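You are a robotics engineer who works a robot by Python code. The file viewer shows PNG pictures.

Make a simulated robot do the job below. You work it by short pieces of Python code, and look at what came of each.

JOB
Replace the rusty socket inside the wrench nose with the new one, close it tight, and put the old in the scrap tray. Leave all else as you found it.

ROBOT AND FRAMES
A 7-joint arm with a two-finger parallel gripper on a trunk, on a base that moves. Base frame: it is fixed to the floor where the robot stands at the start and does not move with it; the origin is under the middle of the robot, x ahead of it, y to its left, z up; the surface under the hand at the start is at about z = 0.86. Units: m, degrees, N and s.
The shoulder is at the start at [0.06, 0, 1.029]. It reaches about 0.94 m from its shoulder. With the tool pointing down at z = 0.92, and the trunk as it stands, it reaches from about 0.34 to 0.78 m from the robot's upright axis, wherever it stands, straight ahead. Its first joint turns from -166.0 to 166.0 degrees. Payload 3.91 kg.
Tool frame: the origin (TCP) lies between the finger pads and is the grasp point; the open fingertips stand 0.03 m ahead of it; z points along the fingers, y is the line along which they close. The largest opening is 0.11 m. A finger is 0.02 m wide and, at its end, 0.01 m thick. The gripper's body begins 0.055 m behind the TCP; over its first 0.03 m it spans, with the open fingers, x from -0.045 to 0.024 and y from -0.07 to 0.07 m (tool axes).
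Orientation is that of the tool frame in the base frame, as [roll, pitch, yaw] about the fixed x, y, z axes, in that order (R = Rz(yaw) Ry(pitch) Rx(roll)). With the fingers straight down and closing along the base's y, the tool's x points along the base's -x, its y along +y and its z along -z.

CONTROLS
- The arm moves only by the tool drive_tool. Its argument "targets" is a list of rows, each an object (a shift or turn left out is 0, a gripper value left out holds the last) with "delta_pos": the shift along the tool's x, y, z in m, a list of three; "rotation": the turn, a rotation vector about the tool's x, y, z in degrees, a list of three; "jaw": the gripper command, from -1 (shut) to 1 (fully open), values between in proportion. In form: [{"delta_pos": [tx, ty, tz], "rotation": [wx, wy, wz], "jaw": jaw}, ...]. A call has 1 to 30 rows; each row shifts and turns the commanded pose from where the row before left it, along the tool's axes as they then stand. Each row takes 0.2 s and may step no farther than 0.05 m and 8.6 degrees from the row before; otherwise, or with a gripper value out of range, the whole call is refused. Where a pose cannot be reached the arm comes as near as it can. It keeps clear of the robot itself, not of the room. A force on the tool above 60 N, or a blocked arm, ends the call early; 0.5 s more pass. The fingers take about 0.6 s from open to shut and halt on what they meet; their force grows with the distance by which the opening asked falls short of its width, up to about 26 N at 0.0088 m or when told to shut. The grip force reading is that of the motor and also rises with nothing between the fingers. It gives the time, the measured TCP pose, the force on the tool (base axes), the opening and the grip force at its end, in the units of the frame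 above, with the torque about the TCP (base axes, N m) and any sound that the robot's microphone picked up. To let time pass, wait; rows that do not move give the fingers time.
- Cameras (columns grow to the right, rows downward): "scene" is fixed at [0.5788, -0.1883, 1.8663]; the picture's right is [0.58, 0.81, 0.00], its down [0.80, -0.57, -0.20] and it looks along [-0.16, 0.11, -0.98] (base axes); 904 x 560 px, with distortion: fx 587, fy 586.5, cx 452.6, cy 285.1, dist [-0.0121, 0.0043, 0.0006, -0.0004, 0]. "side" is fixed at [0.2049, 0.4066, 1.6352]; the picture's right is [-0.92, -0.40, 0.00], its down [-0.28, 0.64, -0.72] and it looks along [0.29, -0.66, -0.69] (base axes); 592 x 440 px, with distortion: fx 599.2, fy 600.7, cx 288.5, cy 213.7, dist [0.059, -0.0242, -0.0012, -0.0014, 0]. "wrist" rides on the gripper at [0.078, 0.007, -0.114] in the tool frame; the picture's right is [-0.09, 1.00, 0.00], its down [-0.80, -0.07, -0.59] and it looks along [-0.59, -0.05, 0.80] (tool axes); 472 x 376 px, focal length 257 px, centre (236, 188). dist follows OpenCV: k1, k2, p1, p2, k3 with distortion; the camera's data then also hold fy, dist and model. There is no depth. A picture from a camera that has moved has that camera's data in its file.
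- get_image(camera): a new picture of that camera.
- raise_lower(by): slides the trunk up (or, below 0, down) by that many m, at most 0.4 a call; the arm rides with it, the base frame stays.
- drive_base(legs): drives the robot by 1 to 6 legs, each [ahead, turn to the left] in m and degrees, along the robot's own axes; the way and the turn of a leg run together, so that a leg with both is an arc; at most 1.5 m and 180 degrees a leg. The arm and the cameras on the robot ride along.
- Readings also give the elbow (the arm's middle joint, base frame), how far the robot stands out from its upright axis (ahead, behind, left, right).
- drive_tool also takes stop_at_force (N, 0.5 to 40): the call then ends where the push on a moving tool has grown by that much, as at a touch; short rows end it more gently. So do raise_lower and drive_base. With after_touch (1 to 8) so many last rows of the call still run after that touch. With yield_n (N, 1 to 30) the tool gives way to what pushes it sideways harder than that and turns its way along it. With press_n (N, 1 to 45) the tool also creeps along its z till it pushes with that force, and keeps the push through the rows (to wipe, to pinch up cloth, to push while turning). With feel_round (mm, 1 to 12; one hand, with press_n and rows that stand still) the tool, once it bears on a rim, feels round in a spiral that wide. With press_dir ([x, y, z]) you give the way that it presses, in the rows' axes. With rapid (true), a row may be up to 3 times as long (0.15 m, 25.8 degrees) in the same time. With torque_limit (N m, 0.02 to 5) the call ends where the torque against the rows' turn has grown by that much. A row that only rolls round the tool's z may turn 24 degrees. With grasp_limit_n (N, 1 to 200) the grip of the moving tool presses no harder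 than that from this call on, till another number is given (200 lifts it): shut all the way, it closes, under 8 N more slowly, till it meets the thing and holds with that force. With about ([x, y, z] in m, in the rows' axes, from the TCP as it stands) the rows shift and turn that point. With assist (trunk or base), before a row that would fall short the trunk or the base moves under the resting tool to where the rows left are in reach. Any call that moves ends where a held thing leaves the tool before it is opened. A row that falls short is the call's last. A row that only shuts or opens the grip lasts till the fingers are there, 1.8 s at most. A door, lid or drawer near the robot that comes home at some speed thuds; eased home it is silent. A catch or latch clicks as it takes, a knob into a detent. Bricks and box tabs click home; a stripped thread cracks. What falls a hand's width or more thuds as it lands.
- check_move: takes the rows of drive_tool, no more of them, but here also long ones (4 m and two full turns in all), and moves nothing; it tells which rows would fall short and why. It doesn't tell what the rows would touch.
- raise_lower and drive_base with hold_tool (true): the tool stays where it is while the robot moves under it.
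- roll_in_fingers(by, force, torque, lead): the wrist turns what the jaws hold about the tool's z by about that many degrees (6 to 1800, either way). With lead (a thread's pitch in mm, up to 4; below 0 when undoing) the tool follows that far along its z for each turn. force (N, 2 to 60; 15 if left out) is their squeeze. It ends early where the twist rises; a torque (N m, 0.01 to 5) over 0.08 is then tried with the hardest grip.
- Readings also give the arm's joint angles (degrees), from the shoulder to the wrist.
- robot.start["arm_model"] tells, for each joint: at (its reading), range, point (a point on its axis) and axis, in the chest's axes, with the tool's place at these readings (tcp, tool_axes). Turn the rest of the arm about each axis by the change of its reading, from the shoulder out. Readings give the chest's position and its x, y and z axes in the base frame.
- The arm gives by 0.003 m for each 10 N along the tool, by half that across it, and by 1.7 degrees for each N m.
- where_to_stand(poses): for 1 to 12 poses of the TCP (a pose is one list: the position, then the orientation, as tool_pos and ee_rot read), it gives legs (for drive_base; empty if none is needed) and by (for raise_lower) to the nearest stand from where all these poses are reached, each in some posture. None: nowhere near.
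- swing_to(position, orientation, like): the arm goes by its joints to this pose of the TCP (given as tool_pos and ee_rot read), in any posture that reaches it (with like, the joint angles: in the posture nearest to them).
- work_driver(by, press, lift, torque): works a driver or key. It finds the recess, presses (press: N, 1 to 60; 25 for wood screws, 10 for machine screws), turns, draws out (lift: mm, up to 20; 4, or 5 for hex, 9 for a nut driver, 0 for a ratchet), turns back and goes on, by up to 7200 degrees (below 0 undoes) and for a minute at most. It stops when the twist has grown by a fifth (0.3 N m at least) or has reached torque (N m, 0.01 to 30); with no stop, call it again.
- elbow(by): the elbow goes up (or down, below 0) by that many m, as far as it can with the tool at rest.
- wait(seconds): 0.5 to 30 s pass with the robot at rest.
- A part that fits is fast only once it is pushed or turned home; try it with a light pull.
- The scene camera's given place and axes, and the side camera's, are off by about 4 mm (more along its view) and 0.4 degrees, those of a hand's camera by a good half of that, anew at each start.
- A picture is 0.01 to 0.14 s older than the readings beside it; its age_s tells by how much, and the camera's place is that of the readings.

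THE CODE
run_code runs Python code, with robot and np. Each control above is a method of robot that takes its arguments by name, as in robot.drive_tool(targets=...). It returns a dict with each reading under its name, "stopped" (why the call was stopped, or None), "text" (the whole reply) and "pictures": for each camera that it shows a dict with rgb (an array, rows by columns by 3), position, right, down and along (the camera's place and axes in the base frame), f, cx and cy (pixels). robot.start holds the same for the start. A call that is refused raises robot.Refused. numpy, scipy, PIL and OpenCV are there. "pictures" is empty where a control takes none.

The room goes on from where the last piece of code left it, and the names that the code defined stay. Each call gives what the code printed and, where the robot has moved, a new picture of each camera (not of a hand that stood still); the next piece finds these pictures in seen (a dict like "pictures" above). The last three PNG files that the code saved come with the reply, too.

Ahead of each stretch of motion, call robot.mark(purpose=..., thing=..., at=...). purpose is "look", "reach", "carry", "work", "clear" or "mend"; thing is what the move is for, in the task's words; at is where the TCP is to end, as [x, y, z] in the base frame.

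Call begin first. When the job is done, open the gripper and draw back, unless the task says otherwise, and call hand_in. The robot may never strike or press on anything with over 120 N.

Request:
begin()

```text
The code runs in /workdir/runs/start0.
time: 0.0
tool_pos: [0.3646, -0.1911, 1.1322]
ee_rot: [-180.0, 0.0, 180.0]
contact_force: [0.3, -1.3, -0.4]
torque: [-0.01, 0.01, -0.02]
gripper_width: 0.1101
grasp_force: 0.1
joint angles: [24.9, -3.4, -6.8, 111.4, -0.4, 72.0, -31.5]
elbow: [0.075, -0.0099, 1.4093]
trunk travel left (down, up): [-0.474, 0.136]
robot x, y, heading: [-0.0021, -0.0021, 0.1]
stands out: [0.418, 0.25, 0.258, 0.261]
chest position: [-0.0001, 0.0007, 1.0286]
chest axes: [[1.0, 0.0, 0.0], [0.0, 1.0, 0.0], [0.0, 0.0, 1.0]]
at 0 s; pictures: scene, wrist, side
```

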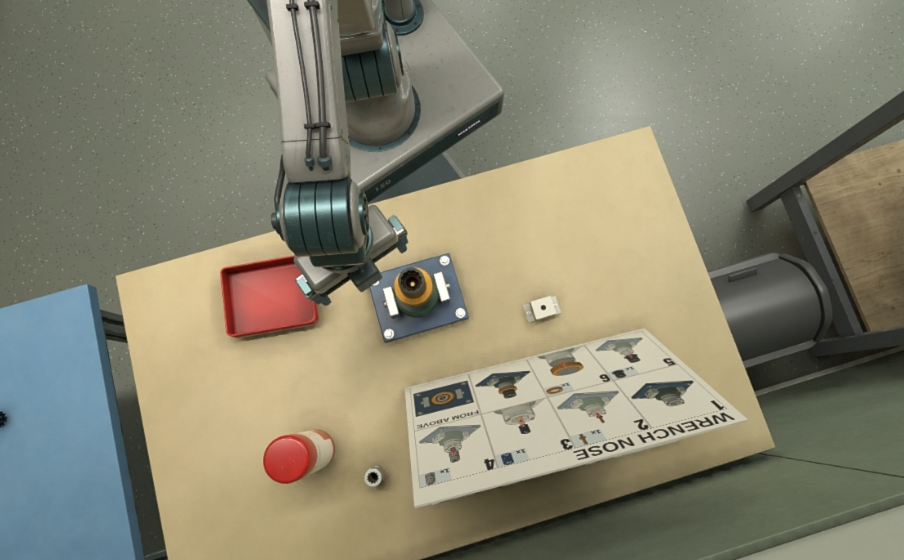

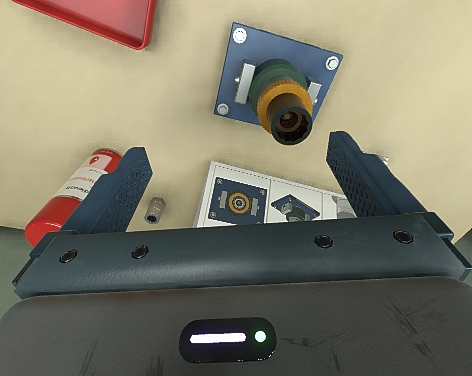

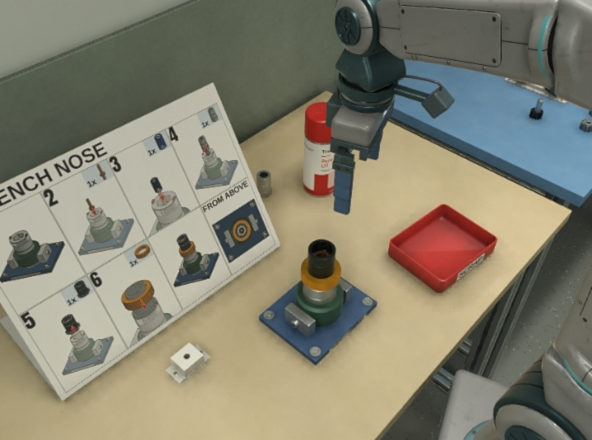

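```python
from PIL import Image
import cv2
S=robot.start
print(S.keys())
for k,v in S['pictures'].items():
    print(k,{a:(b if a!='rgb' else b.shape) for a,b in v.items()})
print(S['arm_model'])
def crop(p,box,s,name,rot=0):
    im=Image.fromarray(p['rgb'] if isinstance(p,dict) else p).crop(box)
    im=im.resize((int(im.width*s),int(im.height*s)),Image.LANCZOS)
    if rot: im=im.rotate(rot,expand=True)
    im.save(name)
P=S['pictures']
crop(P['side'],(0,70,300,410),4,'a.png')
crop(P['scene'],(390,310,760,520),4,'b.png',180)
crop(P['wrist'],(190,0,380,240),5,'c.png')
```

```text
dict_keys(['stopped', 'text', 'time', 'tool_pos', 'ee_rot', 'contact_force', 'torque', 'gripper_width', 'grasp_force', 'joint angles', 'elbow', 'trunk travel left (down, up)', 'robot x, y, heading', 'stands out', 'chest position', 'chest axes', 'pictures', 'arm_model'])
scene {'position': array([ 0.5788, -0.1883,  1.8663]), 'right': array([0.582 , 0.8132, 0.    ]), 'down': array([ 0.7972, -0.5705, -0.1973]), 'along': array([-0.1605,  0.1148, -0.9803]), 'f': 587.0, 'cx': 452.6, 'cy': 285.1, 'fy': 586.5, 'dist': array([-0.0121,  0.0043,  0.0006, -0.0004,  0.    ]), 'model': 'radial', 'age_s': 0.105, 'rgb': (560, 904, 3)}
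wrist {'position': array([ 0.2882, -0.1848,  1.2475]), 'right': array([ 0.0877,  0.9961, -0.001 ]), 'down': array([ 0.8006, -0.0699,  0.5952]), 'along': array([ 0.5928, -0.053 , -0.8036]), 'f': 257.4, 'cx': 236.0, 'cy': 188.0, 'age_s': 0.021, 'rgb': (376, 472, 3)}
side {'position': array([0.2049, 0.4066, 1.6352]), 'right': array([-0.9162, -0.4008,  0.    ]), 'down': array([-0.2784,  0.6364, -0.7193]), 'along': array([ 0.2883, -0.659 , -0.6947]), 'f': 599.2, 'cx': 288.5, 'cy': 213.7, 'fy': 600.7, 'dist': array([ 0.059 , -0.0242, -0.0012, -0.0014,  0.    ]), 'model': 'radial', 'age_s': 0.11, 'rgb': (440, 592, 3)}
{'at': [24.91, -3.44, -6.78, 111.41, -0.42, 72.01, -31.54], 'range': [[-164.0, 164.0], [-84.0, 118.0], [-147.0, 147.0], [2.0, 147.0], [-164.0, 164.0], [-115.0, 115.0], [-172.0, 172.0]], 'point': [[0.06, 0.0, -0.1599], [0.06, 0.0, 0.0001], [0.0538, 0.0029, 0.1139], [0.0714, -0.0103, 0.3816], [0.172, -0.0723, 0.383], [0.3649, -0.1907, 0.3095], [0.3649, -0.1907, 0.2395]], 'axis': [[0.0, 0.0, -1.0], [0.4211, 0.907, 0.0], [-0.0544, 0.0252, 0.9982], [0.525, 0.8511, 0.0071], [0.8106, -0.4975, -0.3089], [0.5231, 0.8523, 0.0001], [0.0, 0.0001, -1.0]], 'slides': [False, False, False, False, False, False, False], 'tcp': [0.3649, -0.1907, 0.1045], 'tool_axes': [[-1.0, 0.0, 0.0], [0.0, 1.0, 0.0001], [0.0, 0.0001, -1.0]]}
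at 0 s; pictures: a.png, b.png, c.png
```

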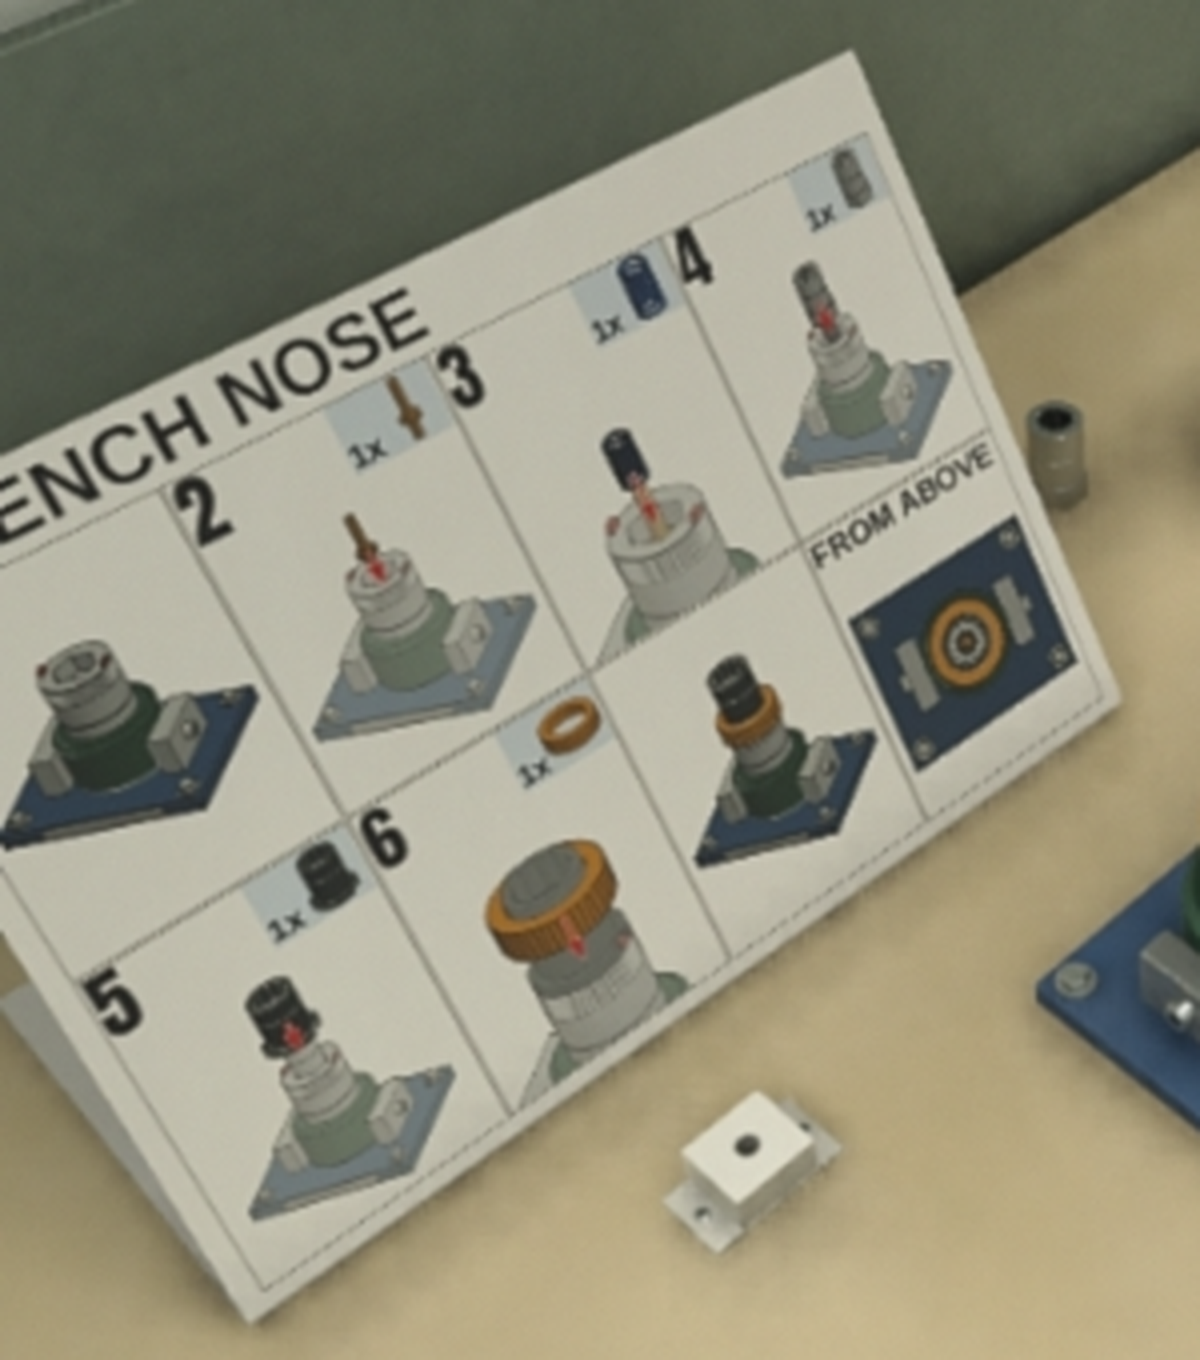

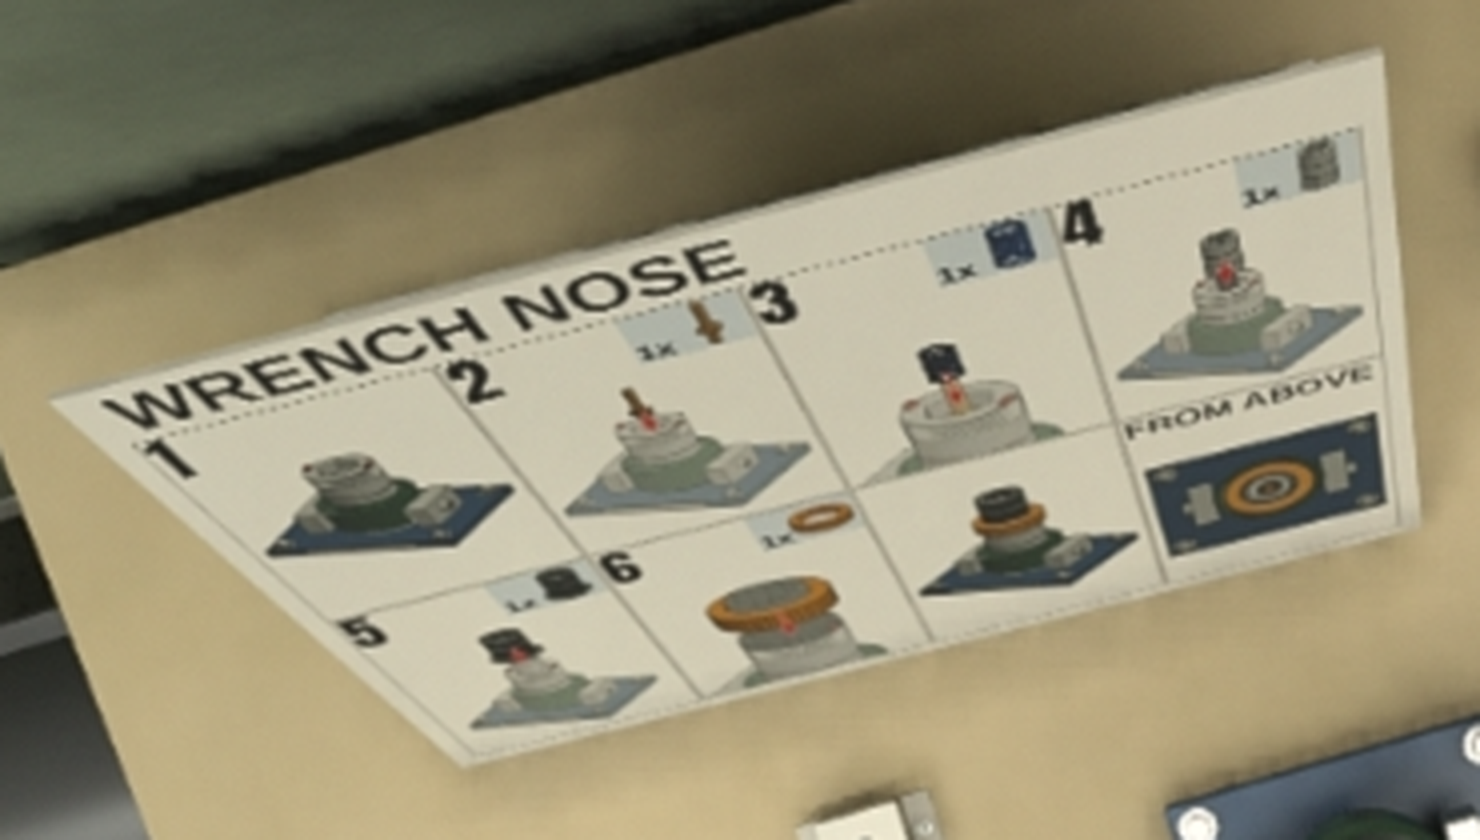

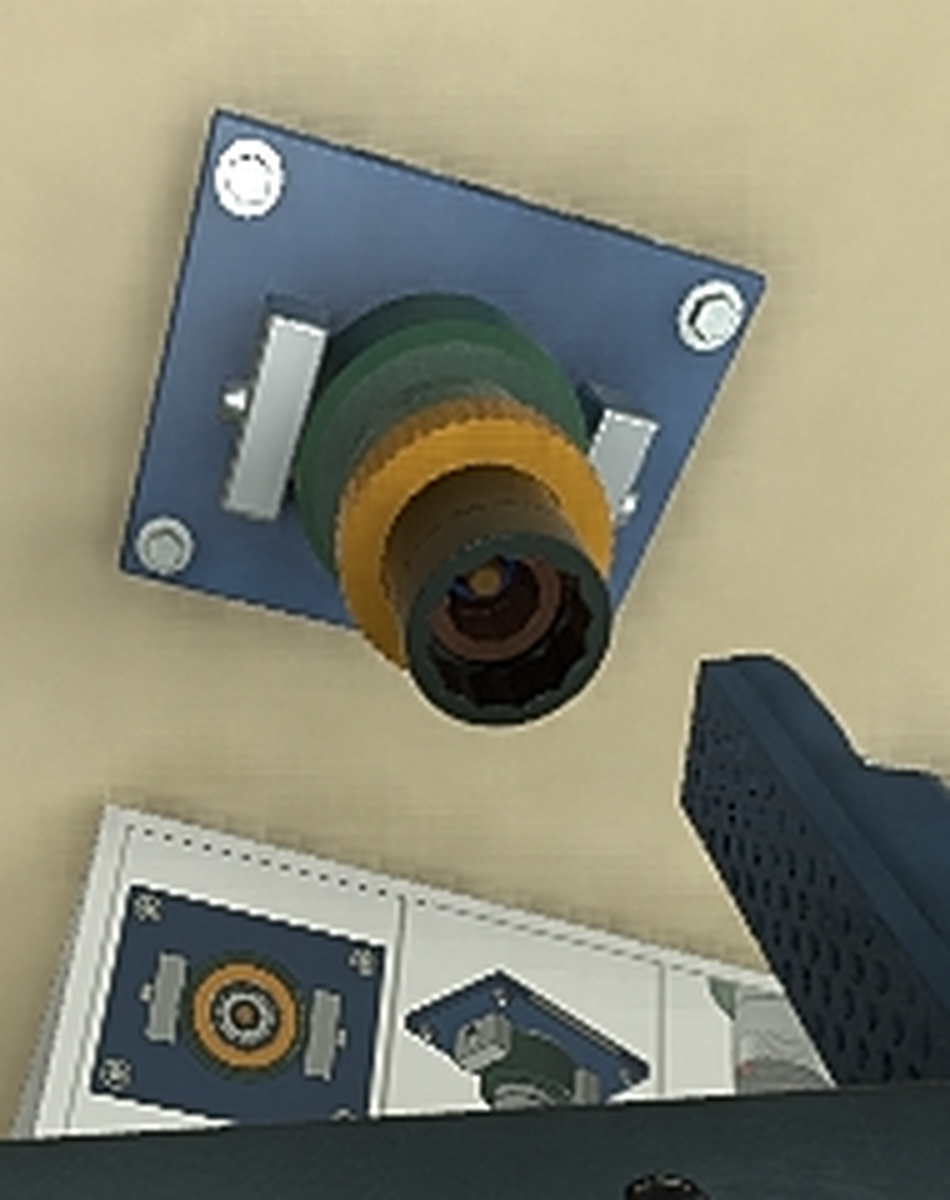

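```python
def avg(cam,n=8):
    ps=[robot.get_image(camera=cam) for _ in range(n)]
    ps=[p['pictures'][cam] if 'pictures' in p else p for p in ps]
    q=dict(ps[-1]); q['rgb']=np.clip(np.mean([p['rgb'].astype(float) for p in ps],0)+.5,0,255).astype(np.uint8)
    return q
A0={c:avg(c) for c in ['scene','side','wrist']}
crop(A0['side'],(250,225,390,375),8,'a.png')
crop(A0['scene'],(360,240,480,350),9,'b.png')
def multi(items,name):
    ims=[]
    for p,box,s in items:
        im=Image.fromarray(p['rgb'] if isinstance(p,dict) else p).crop(box)
        ims.append(im.resize((int(im.width*s),int(im.height*s)),Image.BICUBIC))
    W=sum(i.width for i in ims);H=max(i.height for i in ims)
    o=Image.new('RGB',(W,H));x=0
    for i in ims: o.paste(i,(x,0));x+=i.width
    o.save(name)
multi([(A0['side'],(245,160,285,205),12),(A0['scene'],(354,455,394,500),12),(A0['wrist'],(135,188,175,233),12)],'c.png')
```

```text
at 0 s; pictures: a.png, b.png, c.png
```

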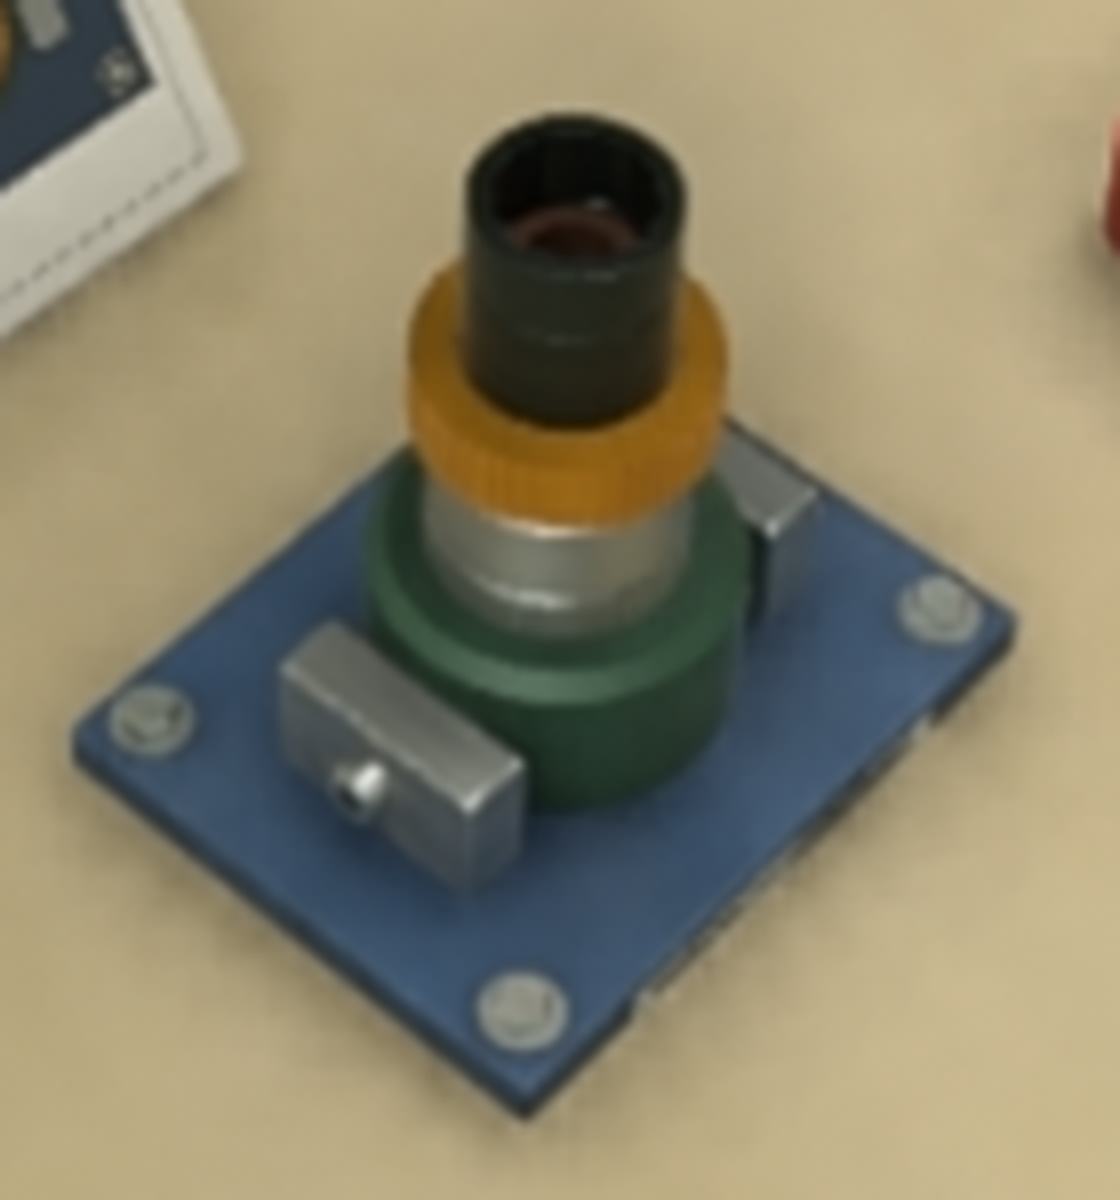

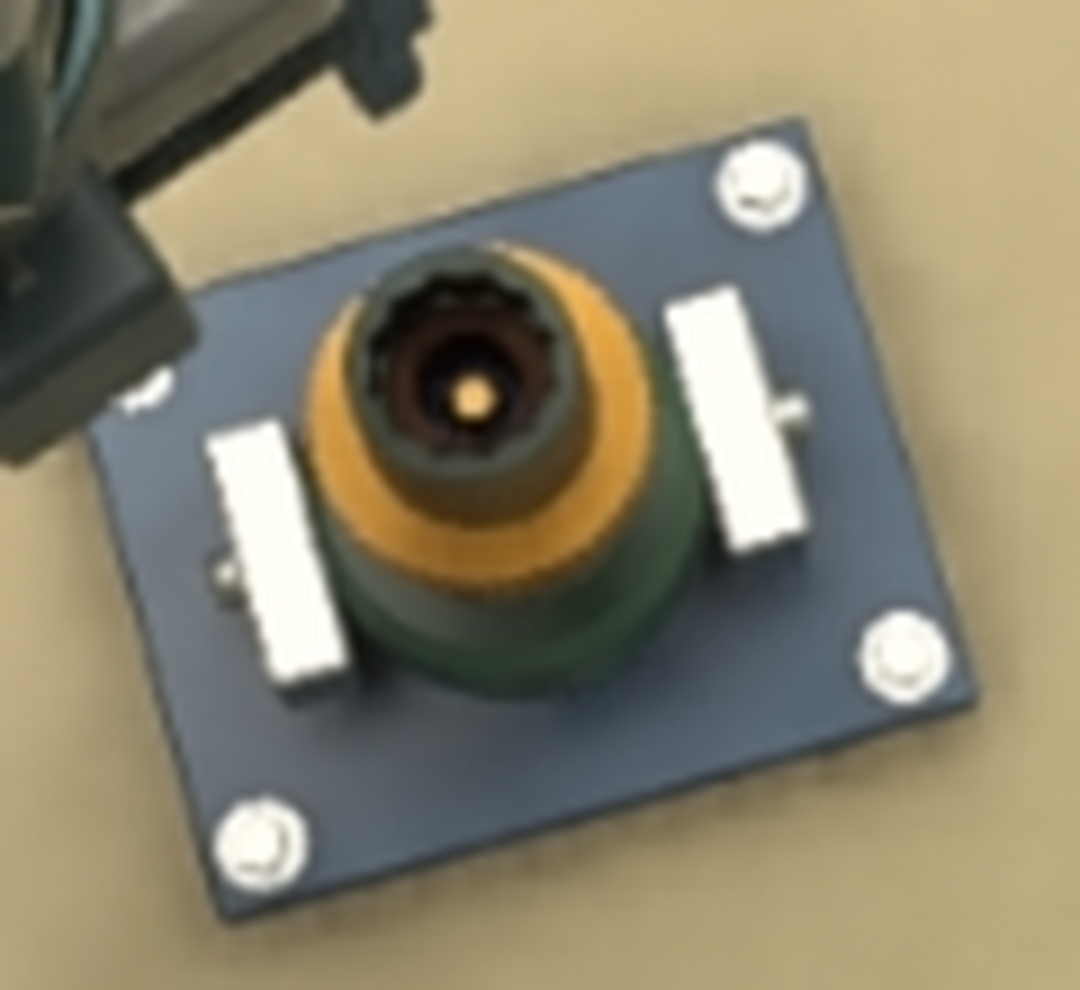

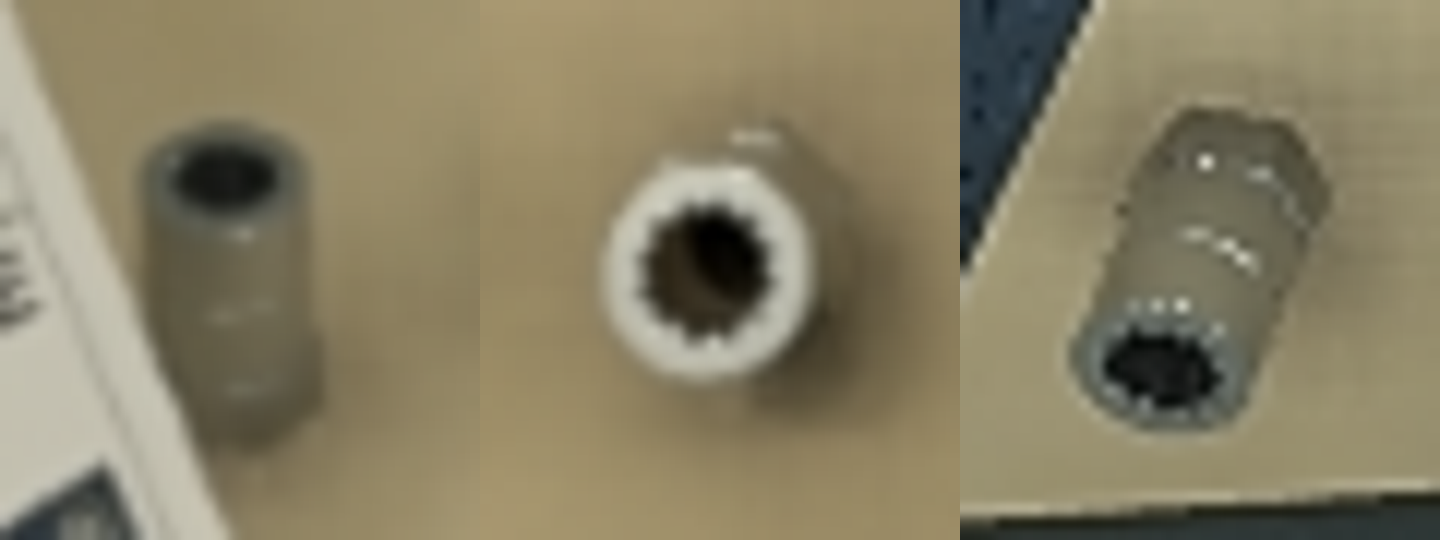

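```python
from scipy.spatial.transform import Rotation as Rot
from scipy.optimize import least_squares
def KD(p):
    K=np.array([[p['f'],0,p['cx']],[0,p.get('fy',p['f']),p['cy']],[0,0,1.]])
    return K,np.array(p.get('dist',np.zeros(5)),float)
def RC(p):
    R=np.array([p['right'],p['down'],p['along']],float)
    u,_,vt=np.linalg.svd(R); return u@vt
def ray(p,uv):
    K,D=KD(p)
    n=cv2.undistortPoints(np.array([[uv]],float),K,D)[0,0]
    d=RC(p).T@np.array([n[0],n[1],1]); return np.array(p['position'],float),d/np.linalg.norm(d)
def proj(p,X):
    K,D=KD(p); X=np.atleast_2d(X).astype(float)
    Xc=(X-p['position'])@RC(p).T
    return cv2.projectPoints(Xc,np.zeros(3),np.zeros(3),K,D)[0][:,0]
def onz(p,uv,z):
    o,d=ray(p,uv); return o+d*(z-o[2])/d[2]
def tri(obs):
    A=np.zeros((3,3));b=np.zeros(3)
    for p,uv in obs:
        o,d=ray(p,uv);M=np.eye(3)-np.outer(d,d);A+=M;b+=M@o
    X=np.linalg.solve(A,b)
    return X,[np.round(proj(p,X)[0]-uv,1) for p,uv in obs]
np.set_printoptions(precision=4,suppress=True)
sd=lambda x,y:(250+x/8-.5,225+y/8-.5)
sc=lambda x,y:(360+x/9-.5,240+y/9-.5)
wr=lambda x,y:(190+x/5-.5,y/5-.5)
pts={'top':(sd(576,196),sc(465,364),wr(507,628)),
'b1':(sd(521,1008),sc(761,185),wr(712,316)),
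'b2':(sd(152,718),sc(904,656),None),
'b3':(None,sc(261,843),wr(164,546)),
'b4':(sd(939,608),None,wr(249,179)),
'new':((245+225/12-.5,160+177/12-.5),(354+(708-480)/12-.5,455+272/12-.5),(135+(1160-960)/12-.5,188+370/12-.5))}
for k,v in pts.items():
    obs=[(A0[c],uv) for c,uv in zip(['side','scene','wrist'],v) if uv]
    print(k,*tri(obs))
    if len(obs)==3:
        for i in range(3): print('   ',*tri([o for j,o in enumerate(obs) if j!=i]))
print('pin',tri([(A0['scene'],sc(472,398)),(A0['wrist'],wr(485,580))]))
multi([(A0['side'],(0,215,70,290),10),(A0['side'],(135,165,205,240),10)],'a.png')
multi([(A0['side'],(50,270,120,385),9),(A0['side'],(110,235,180,350),9)],'b.png')
multi([(A0['side'],(180,100,250,200),9),(A0['side'],(160,190,280,300),8)],'c.png')
```

```text
top [ 0.394  -0.1378  1.0091] [array([-1.2,  1. ]), array([-3.1,  0.4]), array([2.7, 1. ])]
    [ 0.3953 -0.1362  1.0022] [array([-1.4,  1.5]), array([ 3.1, -0.6])]
    [ 0.393  -0.1404  1.0088] [array([0.1, 0.1]), array([-0. ,  0.2])]
    [ 0.3943 -0.1352  1.0129] [array([-2. ,  0.3]), array([-1.7, -0.9])]
b1 [ 0.3697 -0.0623  0.875 ] [array([-1.1,  1. ]), array([-2.5,  0.4]), array([1.8, 0.8])]
    [ 0.3703 -0.0589  0.8631] [array([-0.6,  1.1]), array([ 1.7, -0.8])]
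    [ 0.3688 -0.0647  0.8747] [array([0.1, 0.1]), array([-0. ,  0.2])]
    [ 0.3702 -0.0603  0.8794] [array([-1.8,  0.3]), array([-1.4, -0.7])]
b2 [ 0.4602 -0.0918  0.8794] [array([-2.1,  0.3]), array([-1.8, -0.8])]
b3 [ 0.4195 -0.2131  0.8694] [array([-2.1,  1.1]), array([2.8, 0.1])]
b4 [ 0.327  -0.1844  0.8735] [array([0.2, 0.1]), array([0. , 0.3])]
new [ 0.595  -0.3616  0.9068] [array([-1.1,  0.1]), array([-3.9,  0.1]), array([2.4, 0.2])]
    [ 0.5965 -0.3615  0.9054] [array([-3.2,  0.8]), array([2.9, 0.3])]
    [ 0.5954 -0.3666  0.9042] [array([-0.2, -0.4]), array([ 0.2, -0.4])]
    [ 0.595  -0.358   0.9092] [array([-2. ,  0.3]), array([-2.2, -1. ])]
pin (array([ 0.3952, -0.1367,  0.9761]), [array([-1.3,  1.3]), array([ 2.6, -0.6])])
at 0 s; pictures: a.png, b.png, c.png
```

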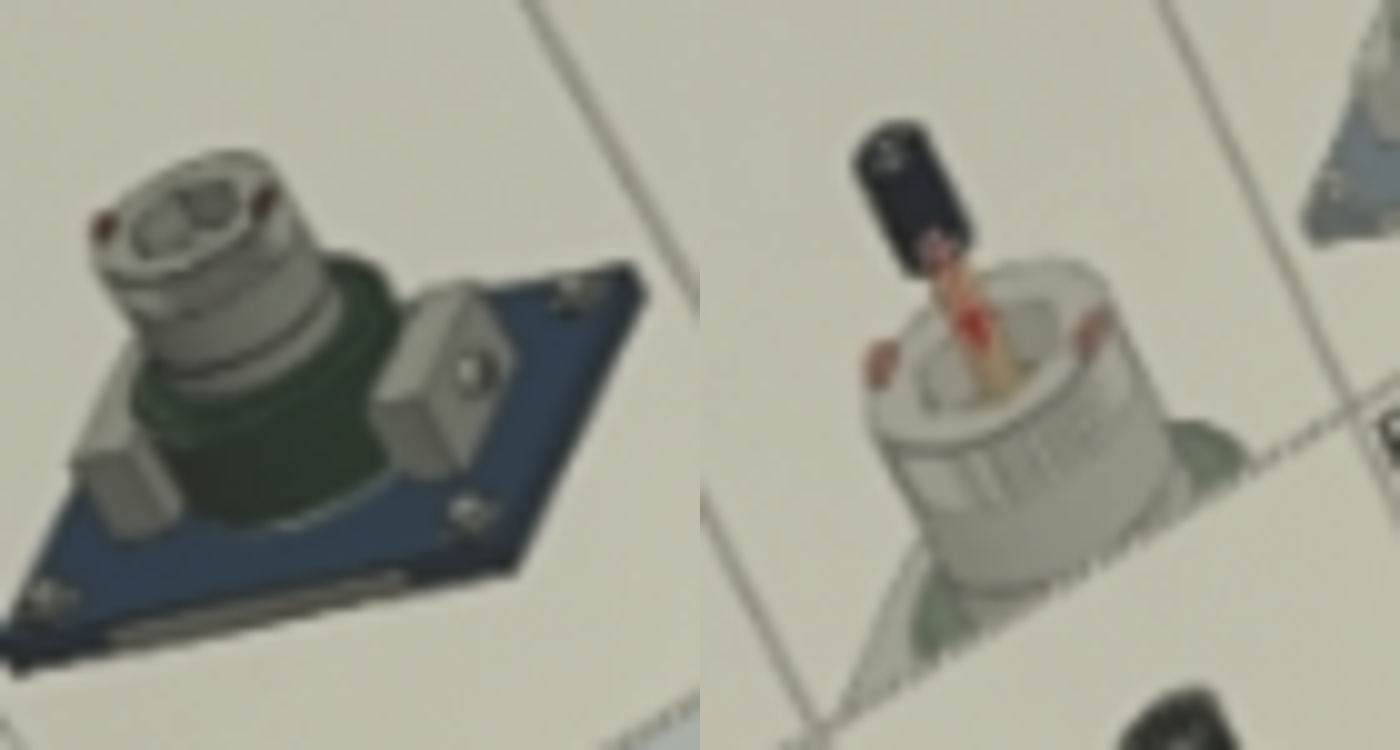

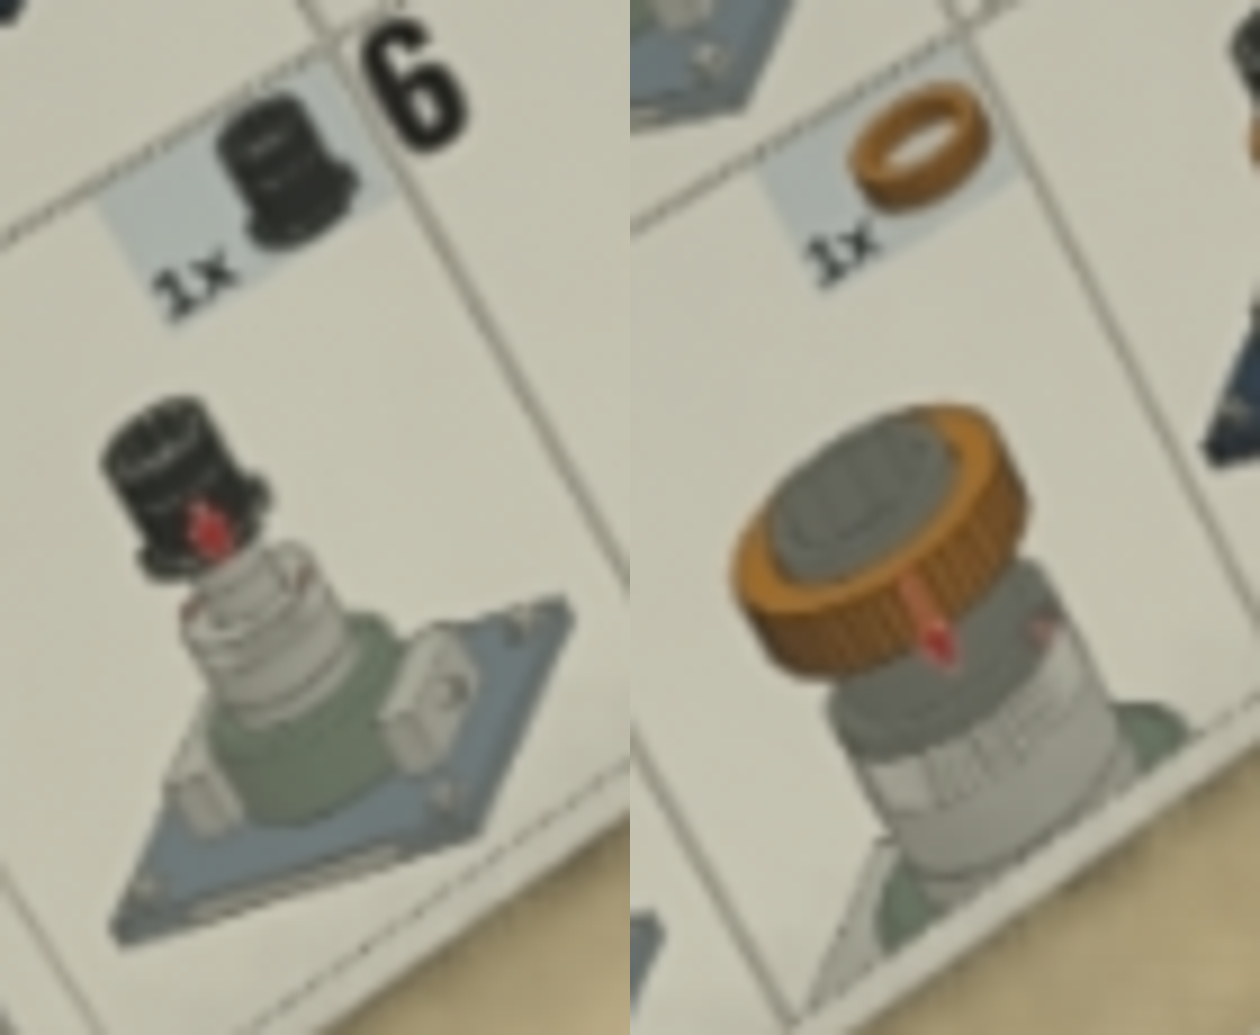

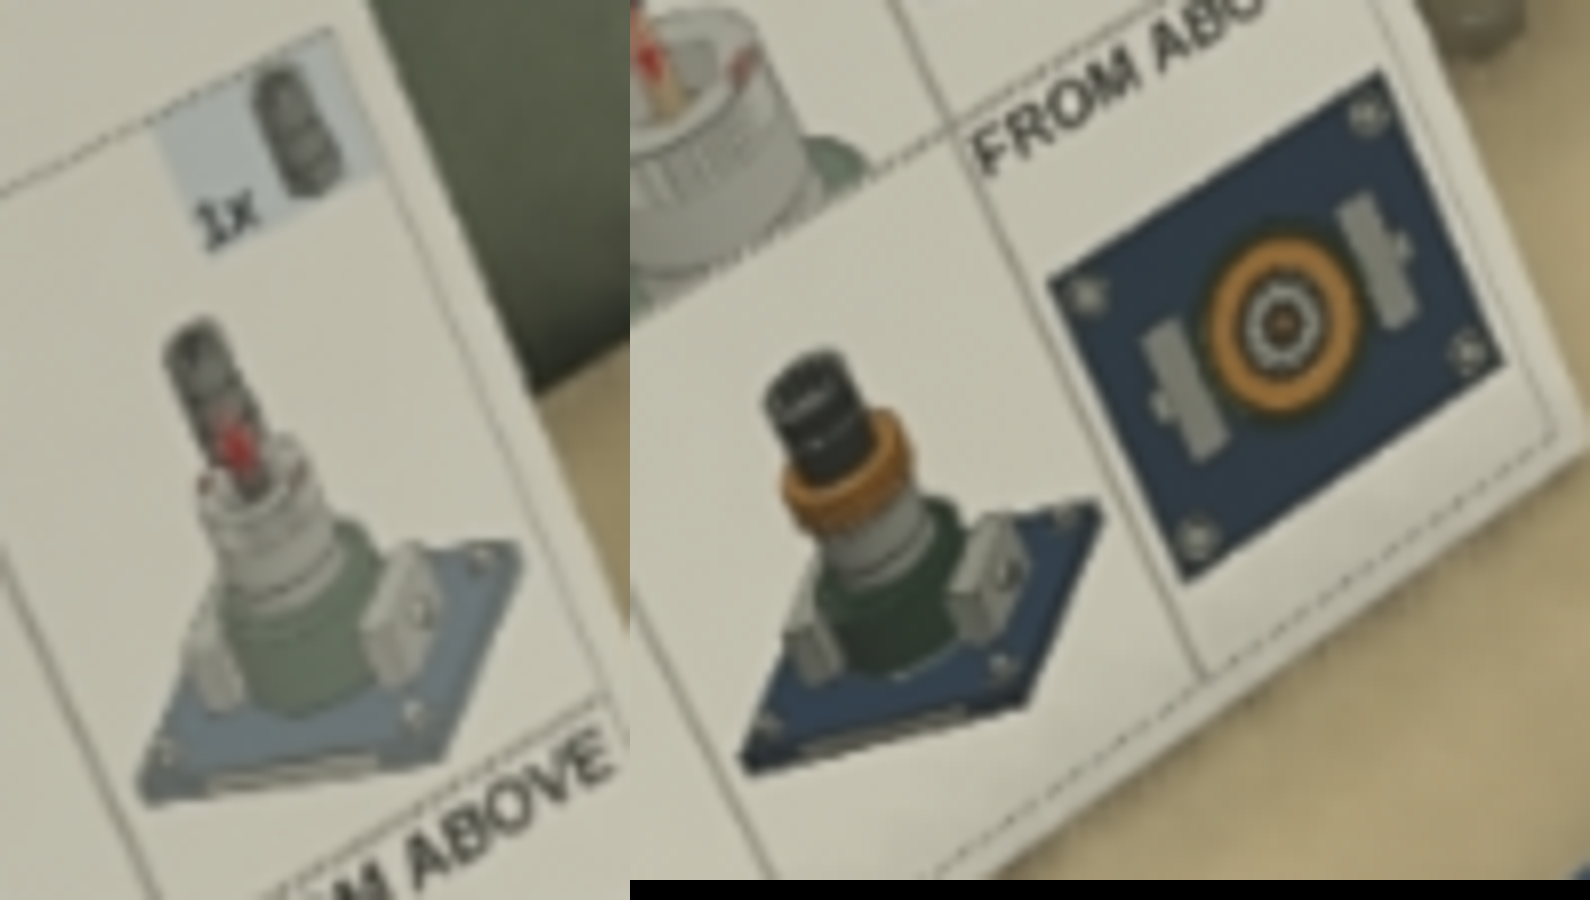

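```python
def show(p,box,s,name=None,curves=(),pts=(),gam=1.0,grid=0):
    rgb=p['rgb']
    if gam!=1: rgb=(255*(rgb/255.)**gam).astype(np.uint8)
    im=np.array(Image.fromarray(rgb).crop(box).resize((int((box[2]-box[0])*s),int((box[3]-box[1])*s)),Image.BICUBIC))
    T=lambda uv:((np.array(uv)+.5-np.array(box[:2]))*s-.5)
    cols=[(255,0,0),(0,255,0),(0,200,255),(255,0,255),(255,255,0),(255,255,255)]
    for i,c in enumerate(curves):
        uv=T(proj(p,c)); cv2.polylines(im,[np.round(uv*16).astype(np.int32)],True,cols[i%6],1,cv2.LINE_AA,4)
    for X in pts:
        uv=T(proj(p,X))[0]; cv2.drawMarker(im,tuple(int(round(a)) for a in uv),(255,0,0),cv2.MARKER_CROSS,12,1)
    if grid:
        for u in range((box[0]//grid+1)*grid,box[2],grid):
            x=int(T((u,0))[0]); cv2.line(im,(x,0),(x,10),(255,255,0),1); cv2.putText(im,str(u),(x+2,22),0,.4,(255,255,0),1)
        for v in range((box[1]//grid+1)*grid,box[3],grid):
            y=int(T((0,v))[1]); cv2.line(im,(0,y),(10,y),(255,255,0),1); cv2.putText(im,str(v),(12,y+4),0,.4,(255,255,0),1)
    if name: Image.fromarray(im).save(name)
    return im
def cat(ims,name):
    H=max(i.shape[0] for i in ims)
    Image.fromarray(np.hstack([np.pad(i,((0,H-i.shape[0]),(0,0),(0,0))) for i in ims])).save(name)
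def circ(c,z,r,n=72,a0=0):
    a=np.linspace(0,2*np.pi,n,endpoint=False)+np.radians(a0); return np.c_[c[0]+r*np.cos(a),c[1]+r*np.sin(a),np.full(n,z)]
for nm,a,b in [('board top R',(213,82.5),(415,506)),('board bot R',(280,246),(405,388)),('board bot L',(63,401),(644,328)),('can top',(320,111),(288,459)),('block',(186.5,356),(543.5,308)),
   ('tray a',(444,204),(228,337)),('tray b',(497,238),(220,267)),('tray c',(388,243),(319,322))]:
    print(nm,*tri([(A0['side'],a),(A0['scene'],b)]))
for uv in [(117,275),(650,127),(775,447)]: print(onz(A0['scene'],uv,0.865))
print(onz(A0['side'],(441,283),0.89))
c=(0.393,-0.1404)
cv=[circ(c,1.009,0.0195),circ(c,0.972,0.029),circ(c,0.954,0.029),circ(c,0.972,0.0195)]
cat([show(A0['side'],(280,230,360,330),8,curves=cv),show(A0['wrist'],(240,55,330,155),8,curves=cv)],'a.png')
def TR(r): return np.array(r['tool_pos'],float),Rot.from_euler('xyz',r['ee_rot'],degrees=True).as_matrix()
t,R=TR(S)
fp=[t+R@np.array([x,y,0.03]) for x in(-.01,.01) for y in(-.055,.055)]
cat([show(A0['wrist'],(90,130,180,240),8,pts=fp,gam=.6),show(A0['wrist'],(310,120,400,230),8,pts=fp,gam=.6)],'b.png')
show(A0['side'],(290,0,470,230),5,'c.png',pts=fp,gam=.8)
```

```text
board top R [ 0.6471 -0.2975  1.1262] [array([-2.8,  0.2]), array([-3.4, -1.5])]
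board bot R [ 0.5086 -0.2408  0.8657] [array([-2.2,  0.3]), array([-2.1, -1. ])]
board bot L [0.6626 0.1471 0.8707] [array([-4.2,  0.3]), array([-3.2, -0.8])]
can top [ 0.5071 -0.415   1.038 ] [array([-1.4,  0.3]), array([-1.6, -0.8])]
block [0.5363 0.0262 0.8855] [array([-3. ,  0.3]), array([-2.4, -0.9])]
tray a [ 0.269  -0.4319  0.8912] [array([-2.3,  0.6]), array([-2.3, -1.3])]
tray b [ 0.165  -0.3774  0.8996] [array([-0.6,  0.2]), array([-0.5, -0.3])]
tray c [ 0.3349 -0.2953  0.8932] [array([-3.7,  0.8]), array([-3.4, -1.9])]
[ 0.058  -0.5383  0.865 ]
[0.3846 0.3986 0.865 ]
[0.9477 0.2039 0.865 ]
[ 0.2277 -0.2524  0.89  ]
at 0 s; pictures: a.png, b.png, c.png
```

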